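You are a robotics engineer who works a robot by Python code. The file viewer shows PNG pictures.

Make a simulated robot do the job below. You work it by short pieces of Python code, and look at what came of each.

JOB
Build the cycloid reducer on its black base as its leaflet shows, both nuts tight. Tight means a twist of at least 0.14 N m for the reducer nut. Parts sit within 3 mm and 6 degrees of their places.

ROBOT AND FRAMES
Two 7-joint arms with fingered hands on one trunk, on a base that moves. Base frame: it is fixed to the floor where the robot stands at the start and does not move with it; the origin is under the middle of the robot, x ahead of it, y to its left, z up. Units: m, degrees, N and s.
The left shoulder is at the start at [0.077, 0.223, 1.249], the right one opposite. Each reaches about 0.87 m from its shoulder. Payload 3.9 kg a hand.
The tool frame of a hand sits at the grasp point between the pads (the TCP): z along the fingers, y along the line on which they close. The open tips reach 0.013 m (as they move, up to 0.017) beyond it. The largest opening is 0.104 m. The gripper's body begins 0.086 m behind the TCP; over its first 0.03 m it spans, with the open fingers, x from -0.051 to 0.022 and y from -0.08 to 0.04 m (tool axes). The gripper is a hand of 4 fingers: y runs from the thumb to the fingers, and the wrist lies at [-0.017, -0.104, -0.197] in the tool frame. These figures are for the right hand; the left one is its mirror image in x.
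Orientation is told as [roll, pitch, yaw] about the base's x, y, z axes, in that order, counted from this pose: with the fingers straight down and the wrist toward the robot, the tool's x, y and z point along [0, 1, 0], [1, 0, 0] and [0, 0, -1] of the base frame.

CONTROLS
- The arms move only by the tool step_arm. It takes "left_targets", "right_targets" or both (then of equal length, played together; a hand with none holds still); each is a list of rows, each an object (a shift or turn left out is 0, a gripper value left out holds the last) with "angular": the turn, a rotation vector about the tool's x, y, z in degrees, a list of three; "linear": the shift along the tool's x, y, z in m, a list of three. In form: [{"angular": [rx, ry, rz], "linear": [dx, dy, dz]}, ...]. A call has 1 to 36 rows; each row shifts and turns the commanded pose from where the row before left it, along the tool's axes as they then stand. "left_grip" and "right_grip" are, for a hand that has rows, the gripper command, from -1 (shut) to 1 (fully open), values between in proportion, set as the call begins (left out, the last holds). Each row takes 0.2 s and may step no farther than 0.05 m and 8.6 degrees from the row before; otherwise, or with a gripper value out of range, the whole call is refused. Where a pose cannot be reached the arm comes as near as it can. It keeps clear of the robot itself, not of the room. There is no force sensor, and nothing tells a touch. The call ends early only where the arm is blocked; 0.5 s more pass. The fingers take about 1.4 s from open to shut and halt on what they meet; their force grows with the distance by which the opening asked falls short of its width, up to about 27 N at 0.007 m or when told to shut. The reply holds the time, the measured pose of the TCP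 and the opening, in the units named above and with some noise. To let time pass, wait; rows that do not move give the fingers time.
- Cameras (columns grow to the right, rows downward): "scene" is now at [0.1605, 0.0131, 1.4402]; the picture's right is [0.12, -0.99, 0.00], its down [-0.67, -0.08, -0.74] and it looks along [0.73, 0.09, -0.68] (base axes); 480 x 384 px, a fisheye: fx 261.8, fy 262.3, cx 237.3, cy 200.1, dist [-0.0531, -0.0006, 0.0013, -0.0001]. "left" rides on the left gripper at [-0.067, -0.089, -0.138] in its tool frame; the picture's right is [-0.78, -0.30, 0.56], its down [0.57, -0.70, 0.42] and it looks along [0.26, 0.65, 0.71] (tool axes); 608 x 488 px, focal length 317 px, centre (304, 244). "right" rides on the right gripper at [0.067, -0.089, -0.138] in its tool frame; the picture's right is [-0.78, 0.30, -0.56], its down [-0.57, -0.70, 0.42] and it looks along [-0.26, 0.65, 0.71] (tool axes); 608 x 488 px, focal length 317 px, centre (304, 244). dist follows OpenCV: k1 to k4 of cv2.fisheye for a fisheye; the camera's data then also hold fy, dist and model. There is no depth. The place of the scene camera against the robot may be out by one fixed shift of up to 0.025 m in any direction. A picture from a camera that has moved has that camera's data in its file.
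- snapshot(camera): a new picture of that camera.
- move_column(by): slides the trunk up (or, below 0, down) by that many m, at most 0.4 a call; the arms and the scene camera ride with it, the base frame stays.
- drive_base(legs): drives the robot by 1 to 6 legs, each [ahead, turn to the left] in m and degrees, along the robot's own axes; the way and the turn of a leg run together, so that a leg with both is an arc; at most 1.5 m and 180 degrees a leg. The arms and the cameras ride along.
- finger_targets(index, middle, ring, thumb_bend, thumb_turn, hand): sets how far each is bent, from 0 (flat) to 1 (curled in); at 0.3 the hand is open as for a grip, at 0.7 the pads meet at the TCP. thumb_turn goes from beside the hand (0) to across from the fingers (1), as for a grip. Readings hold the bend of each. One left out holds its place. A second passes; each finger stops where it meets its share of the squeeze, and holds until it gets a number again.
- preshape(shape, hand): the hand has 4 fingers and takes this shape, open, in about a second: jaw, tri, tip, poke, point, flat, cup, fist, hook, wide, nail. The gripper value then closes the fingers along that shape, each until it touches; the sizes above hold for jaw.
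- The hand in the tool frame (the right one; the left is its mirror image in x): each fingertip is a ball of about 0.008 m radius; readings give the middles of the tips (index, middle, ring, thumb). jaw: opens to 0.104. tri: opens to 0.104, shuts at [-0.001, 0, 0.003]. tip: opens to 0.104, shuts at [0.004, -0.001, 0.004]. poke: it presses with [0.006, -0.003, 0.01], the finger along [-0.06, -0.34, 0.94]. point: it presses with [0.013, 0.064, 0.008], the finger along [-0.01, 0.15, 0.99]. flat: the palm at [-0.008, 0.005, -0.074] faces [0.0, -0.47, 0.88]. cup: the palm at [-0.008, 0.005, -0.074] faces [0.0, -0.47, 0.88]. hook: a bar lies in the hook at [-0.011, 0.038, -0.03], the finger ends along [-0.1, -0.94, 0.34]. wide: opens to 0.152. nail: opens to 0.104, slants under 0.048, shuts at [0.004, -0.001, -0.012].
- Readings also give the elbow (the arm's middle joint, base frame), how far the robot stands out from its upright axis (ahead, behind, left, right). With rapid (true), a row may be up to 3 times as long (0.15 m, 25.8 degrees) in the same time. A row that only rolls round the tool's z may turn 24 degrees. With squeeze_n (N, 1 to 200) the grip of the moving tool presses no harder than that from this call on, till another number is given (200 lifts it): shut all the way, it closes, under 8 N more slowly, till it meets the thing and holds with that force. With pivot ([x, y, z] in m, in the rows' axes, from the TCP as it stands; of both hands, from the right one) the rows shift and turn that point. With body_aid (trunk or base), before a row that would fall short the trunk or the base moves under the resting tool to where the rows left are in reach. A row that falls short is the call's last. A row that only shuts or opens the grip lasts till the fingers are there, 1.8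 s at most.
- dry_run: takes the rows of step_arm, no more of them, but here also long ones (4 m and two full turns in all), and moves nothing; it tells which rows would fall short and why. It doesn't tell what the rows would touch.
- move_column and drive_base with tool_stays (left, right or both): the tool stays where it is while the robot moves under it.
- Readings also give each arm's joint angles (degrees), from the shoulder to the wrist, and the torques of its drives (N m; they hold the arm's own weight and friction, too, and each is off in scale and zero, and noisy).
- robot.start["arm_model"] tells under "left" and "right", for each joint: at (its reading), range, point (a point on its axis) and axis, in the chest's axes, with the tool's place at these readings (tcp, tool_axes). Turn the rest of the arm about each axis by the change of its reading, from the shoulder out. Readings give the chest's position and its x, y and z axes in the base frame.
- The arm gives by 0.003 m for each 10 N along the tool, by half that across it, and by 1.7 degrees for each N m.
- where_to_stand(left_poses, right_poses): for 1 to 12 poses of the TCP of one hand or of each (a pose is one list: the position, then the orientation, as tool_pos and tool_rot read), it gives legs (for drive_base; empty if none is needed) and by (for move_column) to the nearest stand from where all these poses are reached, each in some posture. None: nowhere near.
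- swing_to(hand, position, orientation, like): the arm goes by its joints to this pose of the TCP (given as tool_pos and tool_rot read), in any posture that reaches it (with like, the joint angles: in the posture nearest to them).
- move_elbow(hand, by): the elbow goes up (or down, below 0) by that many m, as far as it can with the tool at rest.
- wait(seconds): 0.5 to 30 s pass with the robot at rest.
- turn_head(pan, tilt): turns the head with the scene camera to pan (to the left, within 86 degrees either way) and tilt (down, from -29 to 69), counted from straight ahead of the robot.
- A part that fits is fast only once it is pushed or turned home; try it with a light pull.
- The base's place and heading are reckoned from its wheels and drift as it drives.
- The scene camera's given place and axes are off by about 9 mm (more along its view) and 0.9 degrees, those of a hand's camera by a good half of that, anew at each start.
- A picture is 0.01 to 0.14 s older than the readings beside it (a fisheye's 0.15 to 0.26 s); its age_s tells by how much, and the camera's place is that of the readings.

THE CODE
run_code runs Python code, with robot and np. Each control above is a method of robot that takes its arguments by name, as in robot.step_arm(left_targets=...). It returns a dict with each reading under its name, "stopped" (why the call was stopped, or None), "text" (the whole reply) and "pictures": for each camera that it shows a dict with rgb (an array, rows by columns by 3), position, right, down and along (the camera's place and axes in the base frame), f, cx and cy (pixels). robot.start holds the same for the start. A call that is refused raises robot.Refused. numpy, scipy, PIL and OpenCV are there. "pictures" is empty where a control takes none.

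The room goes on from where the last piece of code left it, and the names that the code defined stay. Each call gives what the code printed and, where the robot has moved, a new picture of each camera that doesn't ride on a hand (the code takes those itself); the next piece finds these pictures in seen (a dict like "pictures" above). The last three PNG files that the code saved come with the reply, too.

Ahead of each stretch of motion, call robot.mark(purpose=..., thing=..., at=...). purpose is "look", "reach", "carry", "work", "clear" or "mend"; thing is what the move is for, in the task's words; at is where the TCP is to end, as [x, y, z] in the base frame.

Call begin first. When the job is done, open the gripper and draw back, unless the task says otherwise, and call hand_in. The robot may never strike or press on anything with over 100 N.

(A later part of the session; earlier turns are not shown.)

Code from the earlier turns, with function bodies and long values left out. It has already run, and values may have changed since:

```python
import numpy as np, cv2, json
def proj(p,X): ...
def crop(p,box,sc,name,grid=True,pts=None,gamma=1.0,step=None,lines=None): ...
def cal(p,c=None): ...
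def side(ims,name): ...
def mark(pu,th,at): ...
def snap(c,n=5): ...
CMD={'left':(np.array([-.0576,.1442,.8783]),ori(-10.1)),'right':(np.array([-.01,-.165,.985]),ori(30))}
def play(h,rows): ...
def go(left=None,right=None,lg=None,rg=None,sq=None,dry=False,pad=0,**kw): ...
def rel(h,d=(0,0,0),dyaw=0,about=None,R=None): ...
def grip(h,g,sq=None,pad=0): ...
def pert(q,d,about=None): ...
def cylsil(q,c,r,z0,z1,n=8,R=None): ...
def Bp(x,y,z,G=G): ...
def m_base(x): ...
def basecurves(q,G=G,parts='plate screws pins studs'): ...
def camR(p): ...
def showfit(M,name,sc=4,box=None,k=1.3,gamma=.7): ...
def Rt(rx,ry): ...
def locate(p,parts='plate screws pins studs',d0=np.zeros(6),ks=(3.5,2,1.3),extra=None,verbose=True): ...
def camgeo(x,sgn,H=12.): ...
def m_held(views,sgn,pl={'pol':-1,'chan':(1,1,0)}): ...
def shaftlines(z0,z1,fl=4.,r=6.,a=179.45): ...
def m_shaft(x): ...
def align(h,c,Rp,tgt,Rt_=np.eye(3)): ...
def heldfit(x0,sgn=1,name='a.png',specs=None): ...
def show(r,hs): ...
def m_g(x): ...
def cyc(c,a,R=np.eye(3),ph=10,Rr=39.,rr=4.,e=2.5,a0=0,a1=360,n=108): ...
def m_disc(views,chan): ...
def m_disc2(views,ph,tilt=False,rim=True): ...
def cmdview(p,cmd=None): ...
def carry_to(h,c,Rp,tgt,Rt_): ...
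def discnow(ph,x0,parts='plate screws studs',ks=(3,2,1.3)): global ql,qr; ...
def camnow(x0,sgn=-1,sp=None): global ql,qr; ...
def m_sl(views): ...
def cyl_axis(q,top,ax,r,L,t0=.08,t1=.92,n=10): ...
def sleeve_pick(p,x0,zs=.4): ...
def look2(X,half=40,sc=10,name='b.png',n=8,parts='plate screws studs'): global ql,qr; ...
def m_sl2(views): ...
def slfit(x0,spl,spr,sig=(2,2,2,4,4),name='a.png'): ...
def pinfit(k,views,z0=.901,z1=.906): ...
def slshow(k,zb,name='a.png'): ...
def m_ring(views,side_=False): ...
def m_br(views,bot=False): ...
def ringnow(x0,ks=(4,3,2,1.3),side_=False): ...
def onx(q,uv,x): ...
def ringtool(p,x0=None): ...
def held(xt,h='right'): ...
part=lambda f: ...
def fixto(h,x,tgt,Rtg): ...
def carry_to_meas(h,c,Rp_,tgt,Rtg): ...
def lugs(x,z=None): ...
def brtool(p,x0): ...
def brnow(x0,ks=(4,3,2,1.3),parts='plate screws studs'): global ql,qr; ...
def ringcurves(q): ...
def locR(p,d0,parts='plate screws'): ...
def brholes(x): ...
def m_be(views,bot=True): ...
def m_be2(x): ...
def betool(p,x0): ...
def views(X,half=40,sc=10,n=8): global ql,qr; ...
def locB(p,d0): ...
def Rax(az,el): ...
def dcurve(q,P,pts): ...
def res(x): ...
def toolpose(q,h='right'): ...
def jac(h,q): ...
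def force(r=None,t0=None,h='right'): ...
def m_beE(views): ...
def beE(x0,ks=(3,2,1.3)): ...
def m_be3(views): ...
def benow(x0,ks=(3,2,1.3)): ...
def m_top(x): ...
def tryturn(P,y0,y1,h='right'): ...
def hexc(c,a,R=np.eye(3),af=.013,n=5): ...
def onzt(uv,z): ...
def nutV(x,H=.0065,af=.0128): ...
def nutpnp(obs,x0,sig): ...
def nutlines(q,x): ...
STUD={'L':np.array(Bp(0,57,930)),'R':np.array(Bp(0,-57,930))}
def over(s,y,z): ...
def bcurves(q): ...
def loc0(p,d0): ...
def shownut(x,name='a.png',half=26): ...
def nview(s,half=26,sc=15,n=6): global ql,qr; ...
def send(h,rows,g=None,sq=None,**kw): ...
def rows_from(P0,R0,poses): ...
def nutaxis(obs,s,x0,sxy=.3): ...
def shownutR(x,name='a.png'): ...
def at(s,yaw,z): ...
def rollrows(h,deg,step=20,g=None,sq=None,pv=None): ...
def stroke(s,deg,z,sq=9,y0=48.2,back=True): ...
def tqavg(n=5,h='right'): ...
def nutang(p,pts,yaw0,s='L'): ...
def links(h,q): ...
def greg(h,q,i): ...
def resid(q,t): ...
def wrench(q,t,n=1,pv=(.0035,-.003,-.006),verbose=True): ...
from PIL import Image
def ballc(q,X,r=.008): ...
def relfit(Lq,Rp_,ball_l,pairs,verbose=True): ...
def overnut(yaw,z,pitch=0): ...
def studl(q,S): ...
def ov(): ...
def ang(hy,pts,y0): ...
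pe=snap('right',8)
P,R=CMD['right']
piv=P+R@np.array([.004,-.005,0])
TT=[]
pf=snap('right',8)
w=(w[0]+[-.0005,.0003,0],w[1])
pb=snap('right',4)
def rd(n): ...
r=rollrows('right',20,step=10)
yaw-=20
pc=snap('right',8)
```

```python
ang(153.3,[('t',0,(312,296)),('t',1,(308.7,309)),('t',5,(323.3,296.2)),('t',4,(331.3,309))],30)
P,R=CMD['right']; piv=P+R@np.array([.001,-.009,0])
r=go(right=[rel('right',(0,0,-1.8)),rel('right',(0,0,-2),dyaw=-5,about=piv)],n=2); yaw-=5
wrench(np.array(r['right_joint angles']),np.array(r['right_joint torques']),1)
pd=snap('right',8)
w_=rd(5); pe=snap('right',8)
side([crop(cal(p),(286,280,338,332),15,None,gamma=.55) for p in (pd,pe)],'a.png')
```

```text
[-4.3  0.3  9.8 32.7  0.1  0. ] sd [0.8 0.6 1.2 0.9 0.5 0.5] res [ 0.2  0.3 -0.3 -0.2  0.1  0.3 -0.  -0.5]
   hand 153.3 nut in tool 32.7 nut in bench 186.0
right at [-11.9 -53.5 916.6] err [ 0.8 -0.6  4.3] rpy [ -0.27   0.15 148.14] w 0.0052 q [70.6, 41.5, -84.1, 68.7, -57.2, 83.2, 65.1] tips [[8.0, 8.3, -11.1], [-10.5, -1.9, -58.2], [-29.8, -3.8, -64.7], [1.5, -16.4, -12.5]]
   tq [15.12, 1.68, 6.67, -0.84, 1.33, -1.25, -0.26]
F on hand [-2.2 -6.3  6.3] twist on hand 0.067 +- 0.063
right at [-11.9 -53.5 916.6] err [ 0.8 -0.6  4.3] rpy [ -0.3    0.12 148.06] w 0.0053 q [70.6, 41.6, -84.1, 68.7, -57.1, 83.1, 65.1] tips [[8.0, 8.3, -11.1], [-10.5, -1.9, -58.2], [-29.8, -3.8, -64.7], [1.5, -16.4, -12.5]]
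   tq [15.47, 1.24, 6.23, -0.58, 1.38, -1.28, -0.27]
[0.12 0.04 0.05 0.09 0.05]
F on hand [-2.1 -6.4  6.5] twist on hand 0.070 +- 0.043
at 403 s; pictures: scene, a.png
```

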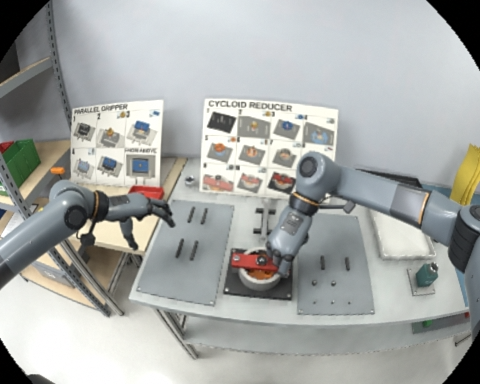

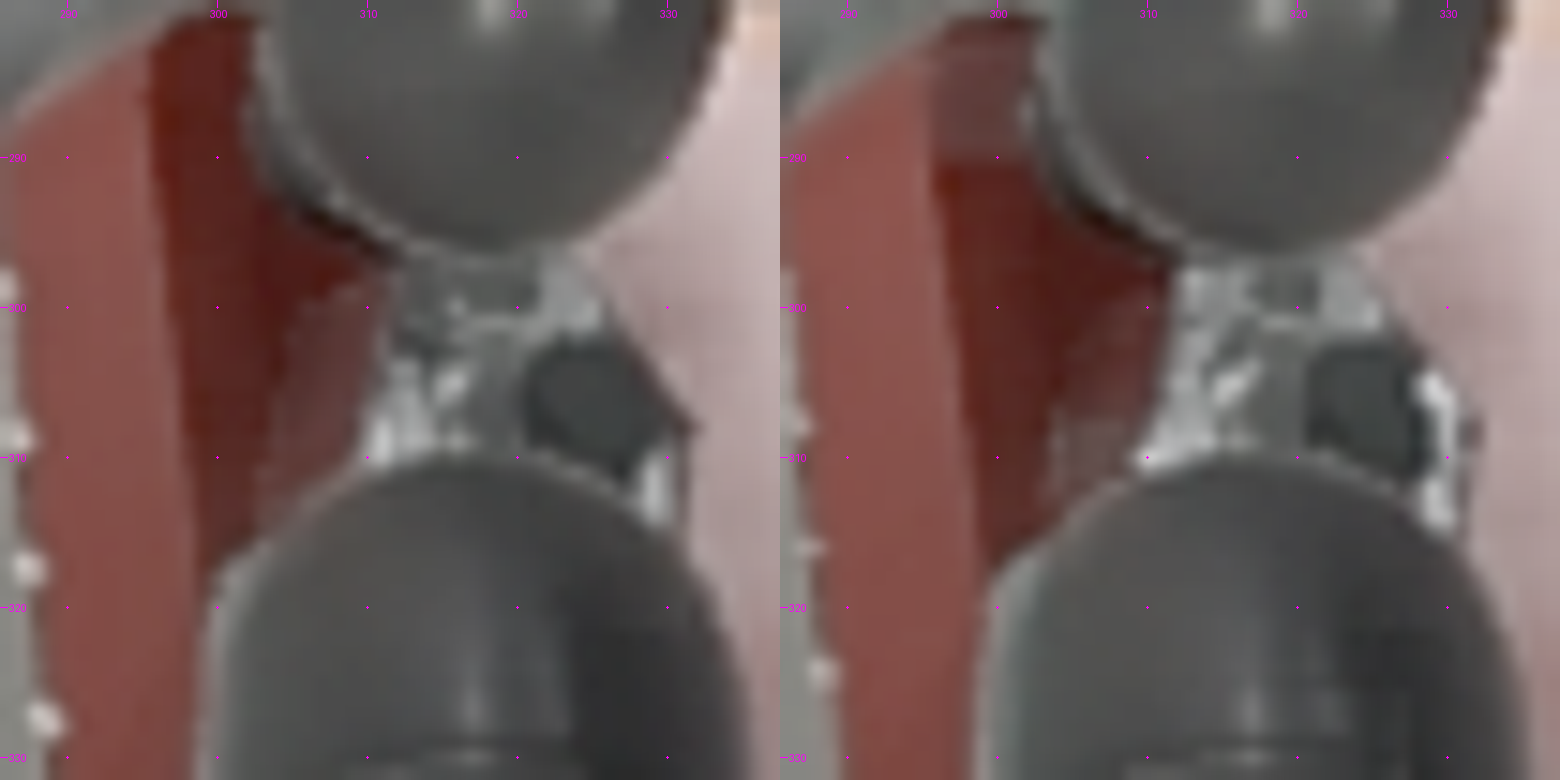

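```python
ang(148.1,[('t',0,(312.3,296.8)),('t',1,(309.3,310.3)),('t',5,(323.3,295.5)),('t',4,(332,308))],35)
Wc=np.array([-.02,-.17,1.01])
mark('clear','reducer nut',Wc)
r=go(right=[rel('right',(0,0,3))],rg=-.6,n=1,pad=1)
print(r['right_width'])
if r['right_width']>.016:
    r=go(right=[rel('right',(0,0,36))],v=.014)
    pu=snap('right',6); plu=snap('left',6)
    P=CMD['right'][0]
    W=[(P+[-.002,-.02,.03],yaw+10),(Wc,yaw+50)]
    go(right=W,dry=True,v=.03)
    side([crop(cal(pu),(255,290,307,342),15,None,gamma=.55),crop(cal(plu),(450,22,502,74),15,None,gamma=.55)],'a.png')
```

```text
[-4.5  0.2 10.4 37.  -0.  -0.1] sd [0.8 0.6 1.2 0.9 0.5 0.5] res [-0.   0.1  0.1 -0.3  0.1  0.6 -0.2 -0.4]
   hand 148.1 nut in tool 37.0 nut in bench 185.1
right at [-12.3 -51.2 915.8] err [0.4 1.7 0.5] rpy [ -0.14   0.06 148.21] w 0.0153 q [70.7, 41.5, -84.1, 68.7, -57.1, 83.1, 65.2] tips [[7.8, 11.5, -11.2], [-10.8, -1.8, -57.3], [-29.8, -3.8, -64.7], [1.7, -20.1, -13.1]]
   tq [17.33, 3.38, 6.56, -1.18, 1.43, 0.26, -0.05]
0.0153
at 404 s; pictures: scene
```

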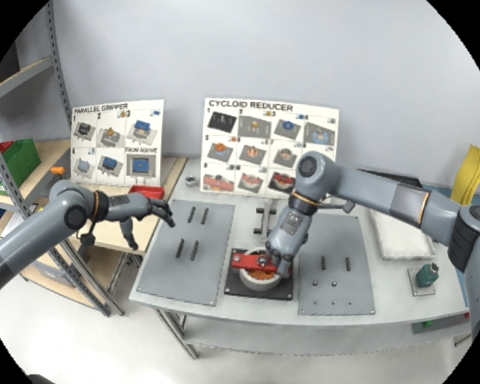

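```python
r=go(right=[rel('right',(0,0,36))],v=.014)
pu=snap('right',6); plu=snap('left',6)
P=CMD['right'][0]
W=[(P+[-.002,-.02,.03],yaw+10),(Wc,yaw+50)]
go(right=W,dry=True,v=.03)
Image.fromarray(pu['rgb'].astype(np.uint8)).resize((1216,976),Image.LANCZOS).save('r.png')
Image.fromarray(plu['rgb'].astype(np.uint8)).resize((1216,976),Image.LANCZOS).save('l.png')
```

```text
right at [-12.5 -51.3 950.9] err [ 0.2  1.6 -0.4] rpy [ -0.24   0.09 148.16] w 0.0209 q [73.0, 43.7, -82.6, 71.6, -56.0, 85.1, 67.7] tips [[9.0, 16.8, -11.3], [-10.3, -3.7, -46.3], [-30.1, -7.1, -53.6], [-0.6, -18.8, -13.2]]
   tq [16.54, 3.71, 6.98, -1.44, 1.49, 0.3, -0.04]
8 every row is in reach
right fingertips at the last pose, as now bent (base frame): [[0.887, -0.101, 1.023], [0.885, -0.072, 1.058], [0.873, -0.057, 1.066], [0.903, -0.068, 1.025]]
at 405 s; pictures: scene, r.png, l.png
```

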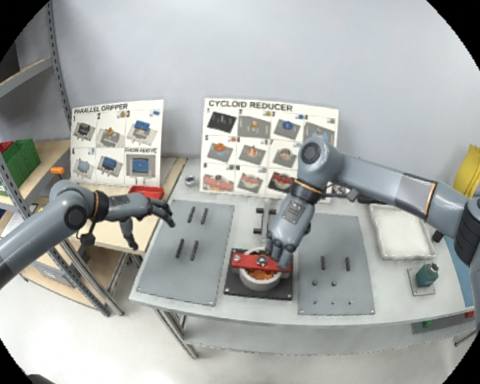

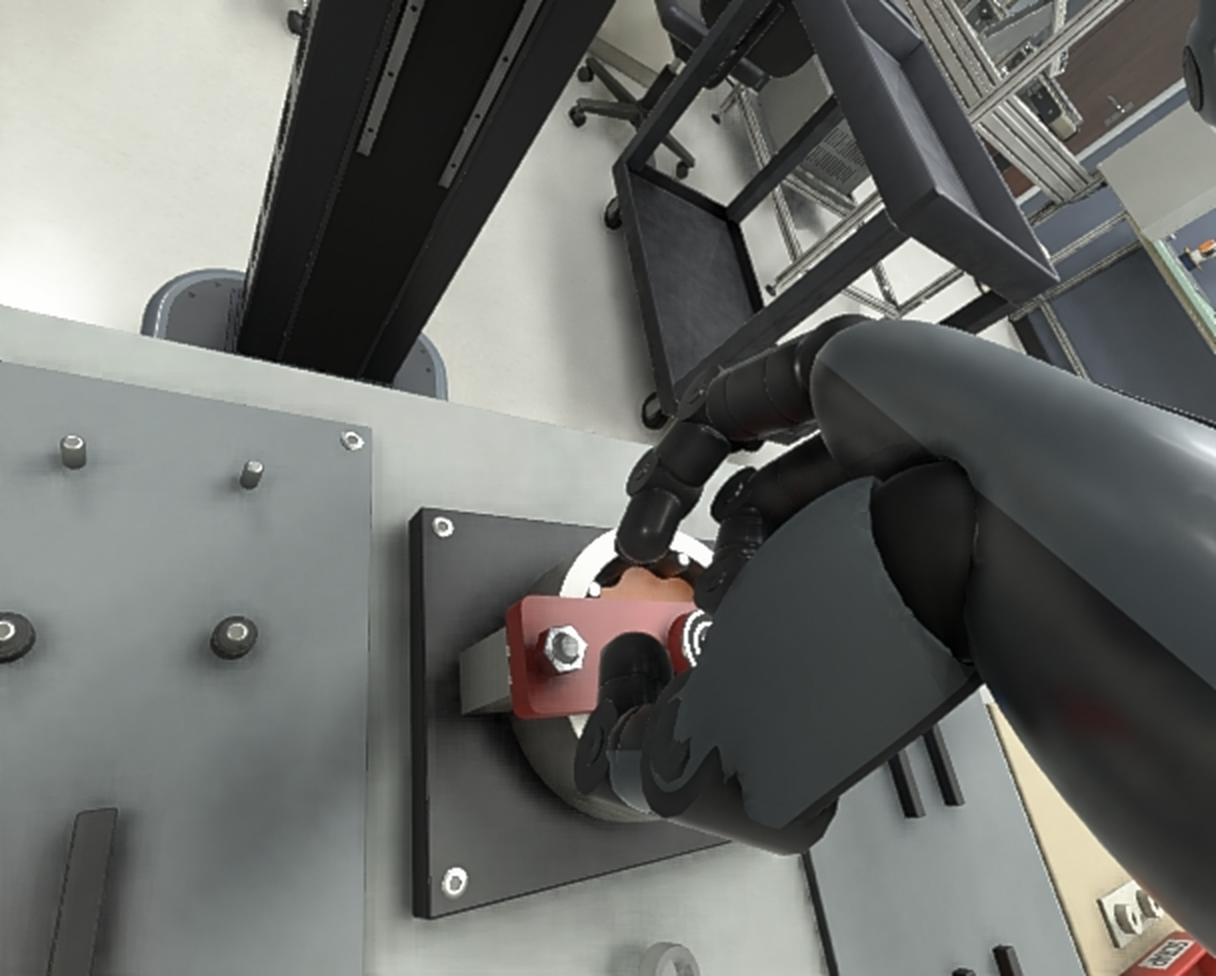

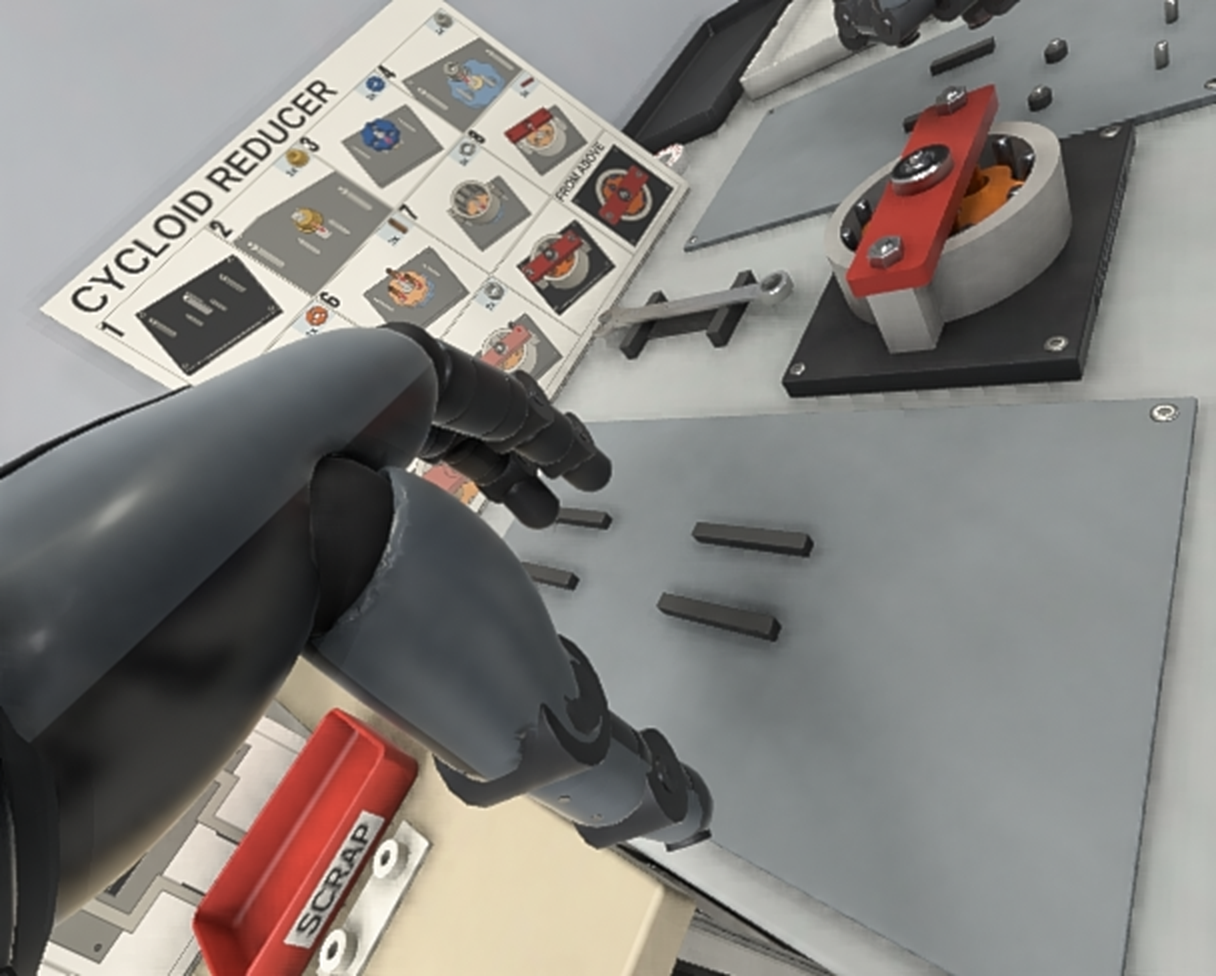

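```python
W=[(P+[-.002,-.025,.03],yaw+5),(Wc,yaw+25)]
r=go(right=W,rg=1,v=.03,pad=1)
S=snap('scene',8); Lp=snap('left',8); Rp=snap('right',8)
ql=loc0(Lp,[.7,-.2,1,0.0,.0,.0])
def hexat(s,z,yw): return nutlines(ql,[STUD[s][0]*1000,STUD[s][1]*1000,z,yw,0,0])[:2]
a=crop(ql,(400,30,550,190),6,None,gamma=.7,grid=False)
ims=[]
for s,yw in(('L',-113.7),('R',185.5)):
    u=proj(ql,STUD[s]-[0,0,.004]).round().astype(int); ims.append(crop(ql,(u[0]-16,u[1]-16,u[0]+16,u[1]+16),20,None,gamma=.6,lines=hexat(s,927.9,yw)))
a.save('l.png'); side(ims,'b.png')
Image.fromarray(S['rgb'].astype(np.uint8)).resize((1440,1152),Image.LANCZOS).save('a.png')
```

```text
right at [ -17.8 -168.1 1010.4] err [2.2 1.9 0.4] rpy [  0.01   0.2  172.92] w 0.096 q [76.8, 56.9, -81.9, 77.4, -60.8, 104.5, 43.4] tips [[11.6, 57.3, 2.8], [-10.3, -3.7, -46.3], [-30.1, -7.1, -53.6], [-0.4, -59.7, 0.7]]
   tq [16.53, 4.6, 6.96, -2.0, 1.29, 0.58, 0.0]
left view shift [ 1.01 -0.04  1.77 -0.12  0.05 -0.12] n 118 inl 92 med 0.17
at 412 s; pictures: scene, l.png, b.png, a.png
```

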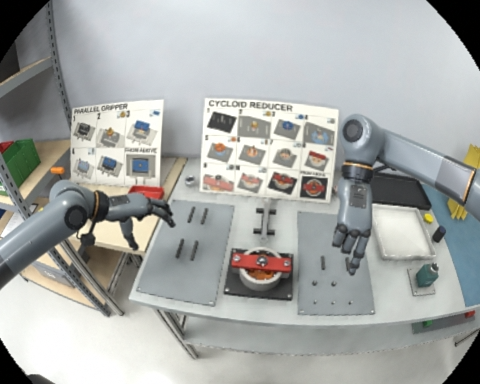

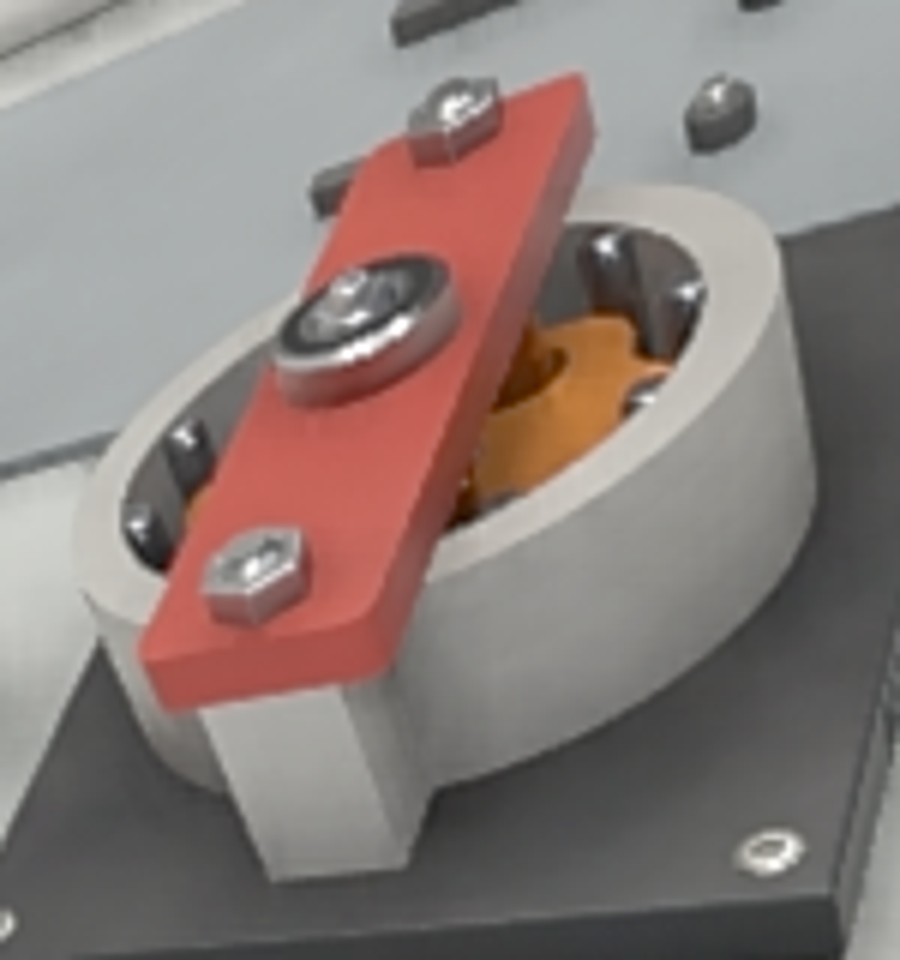

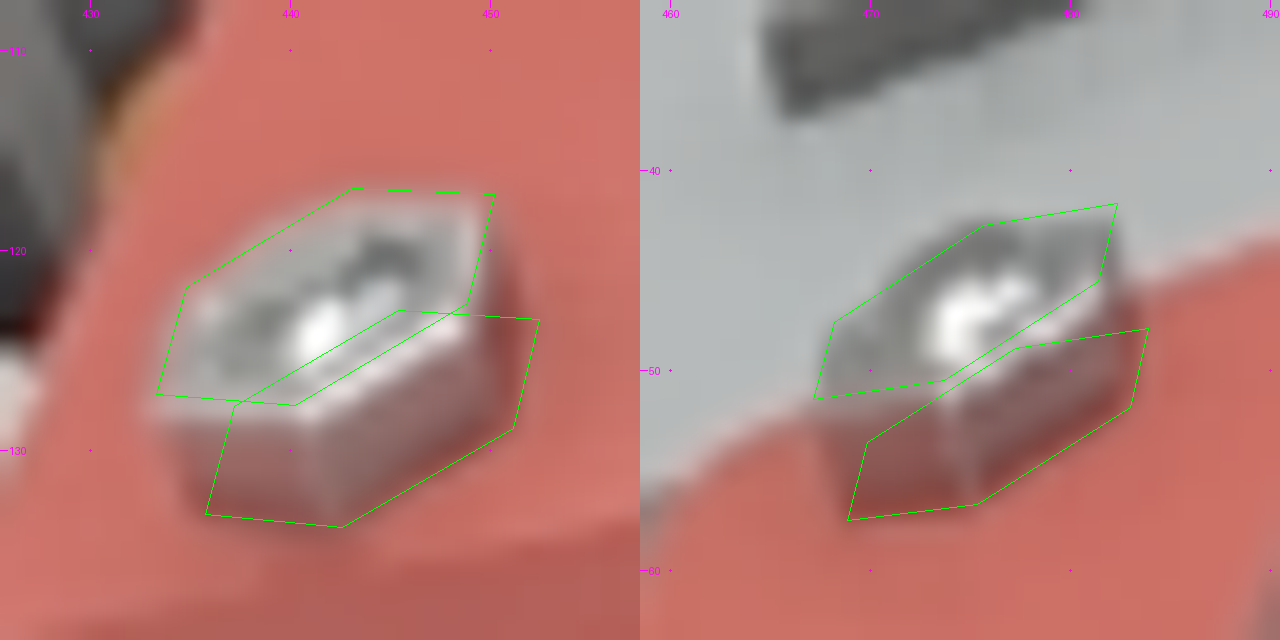

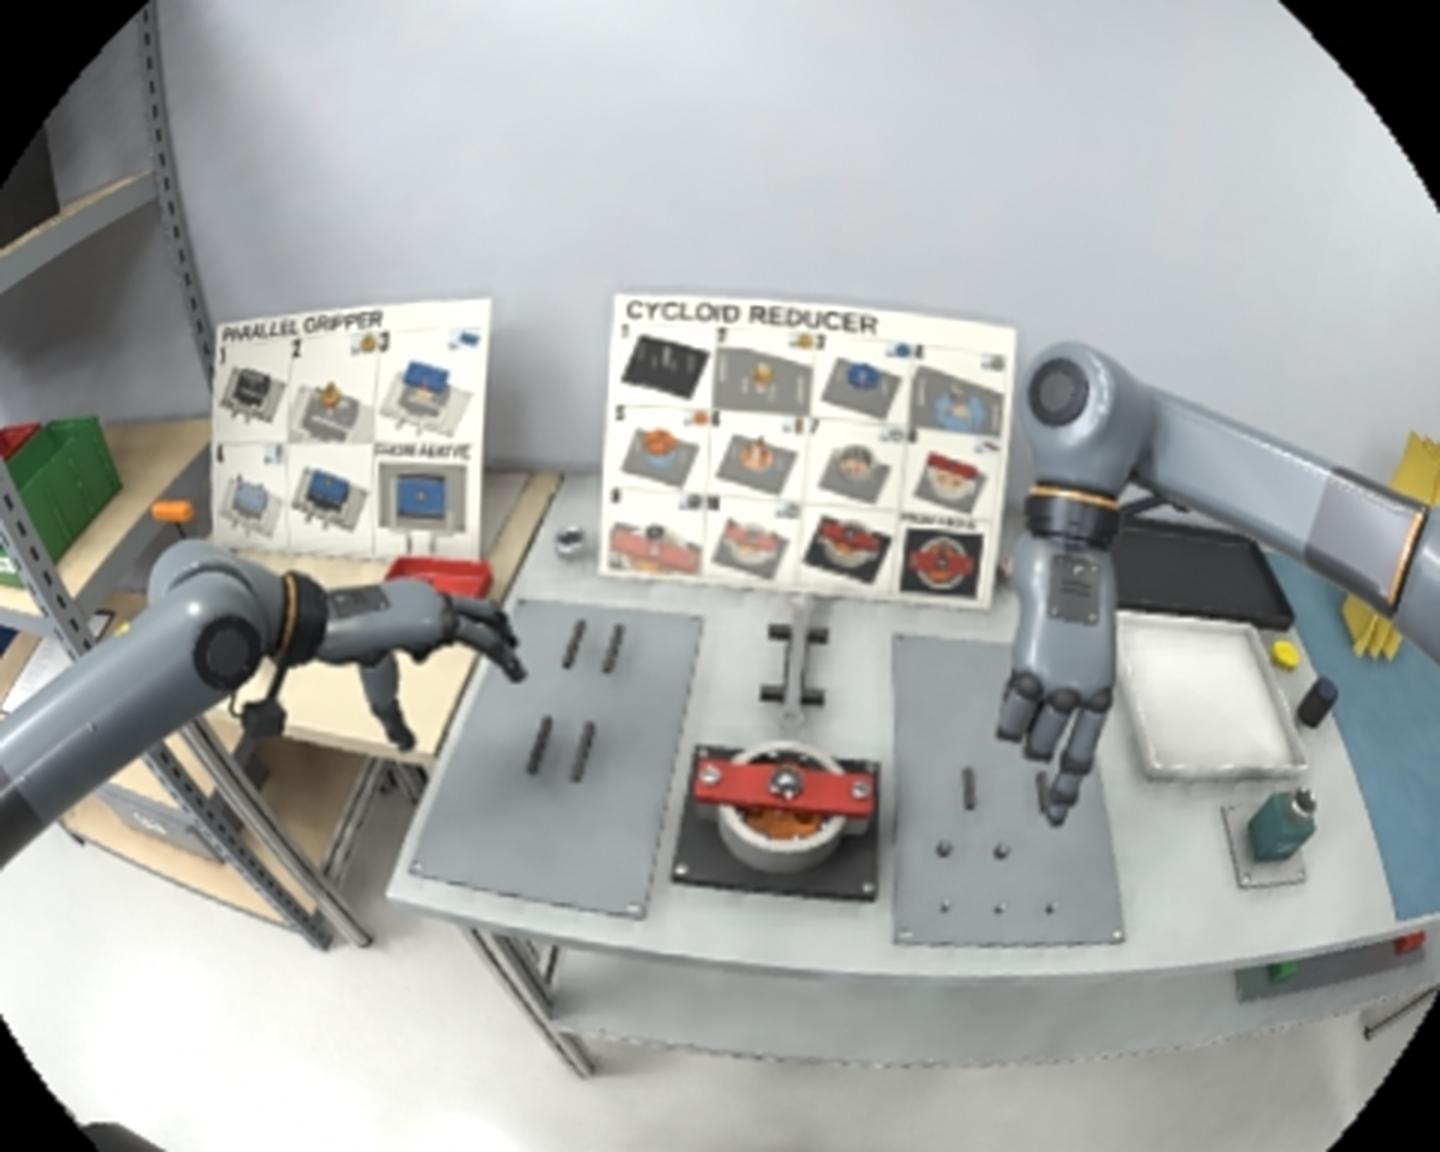

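Request:
hand_in()

```text
Handed in.
```

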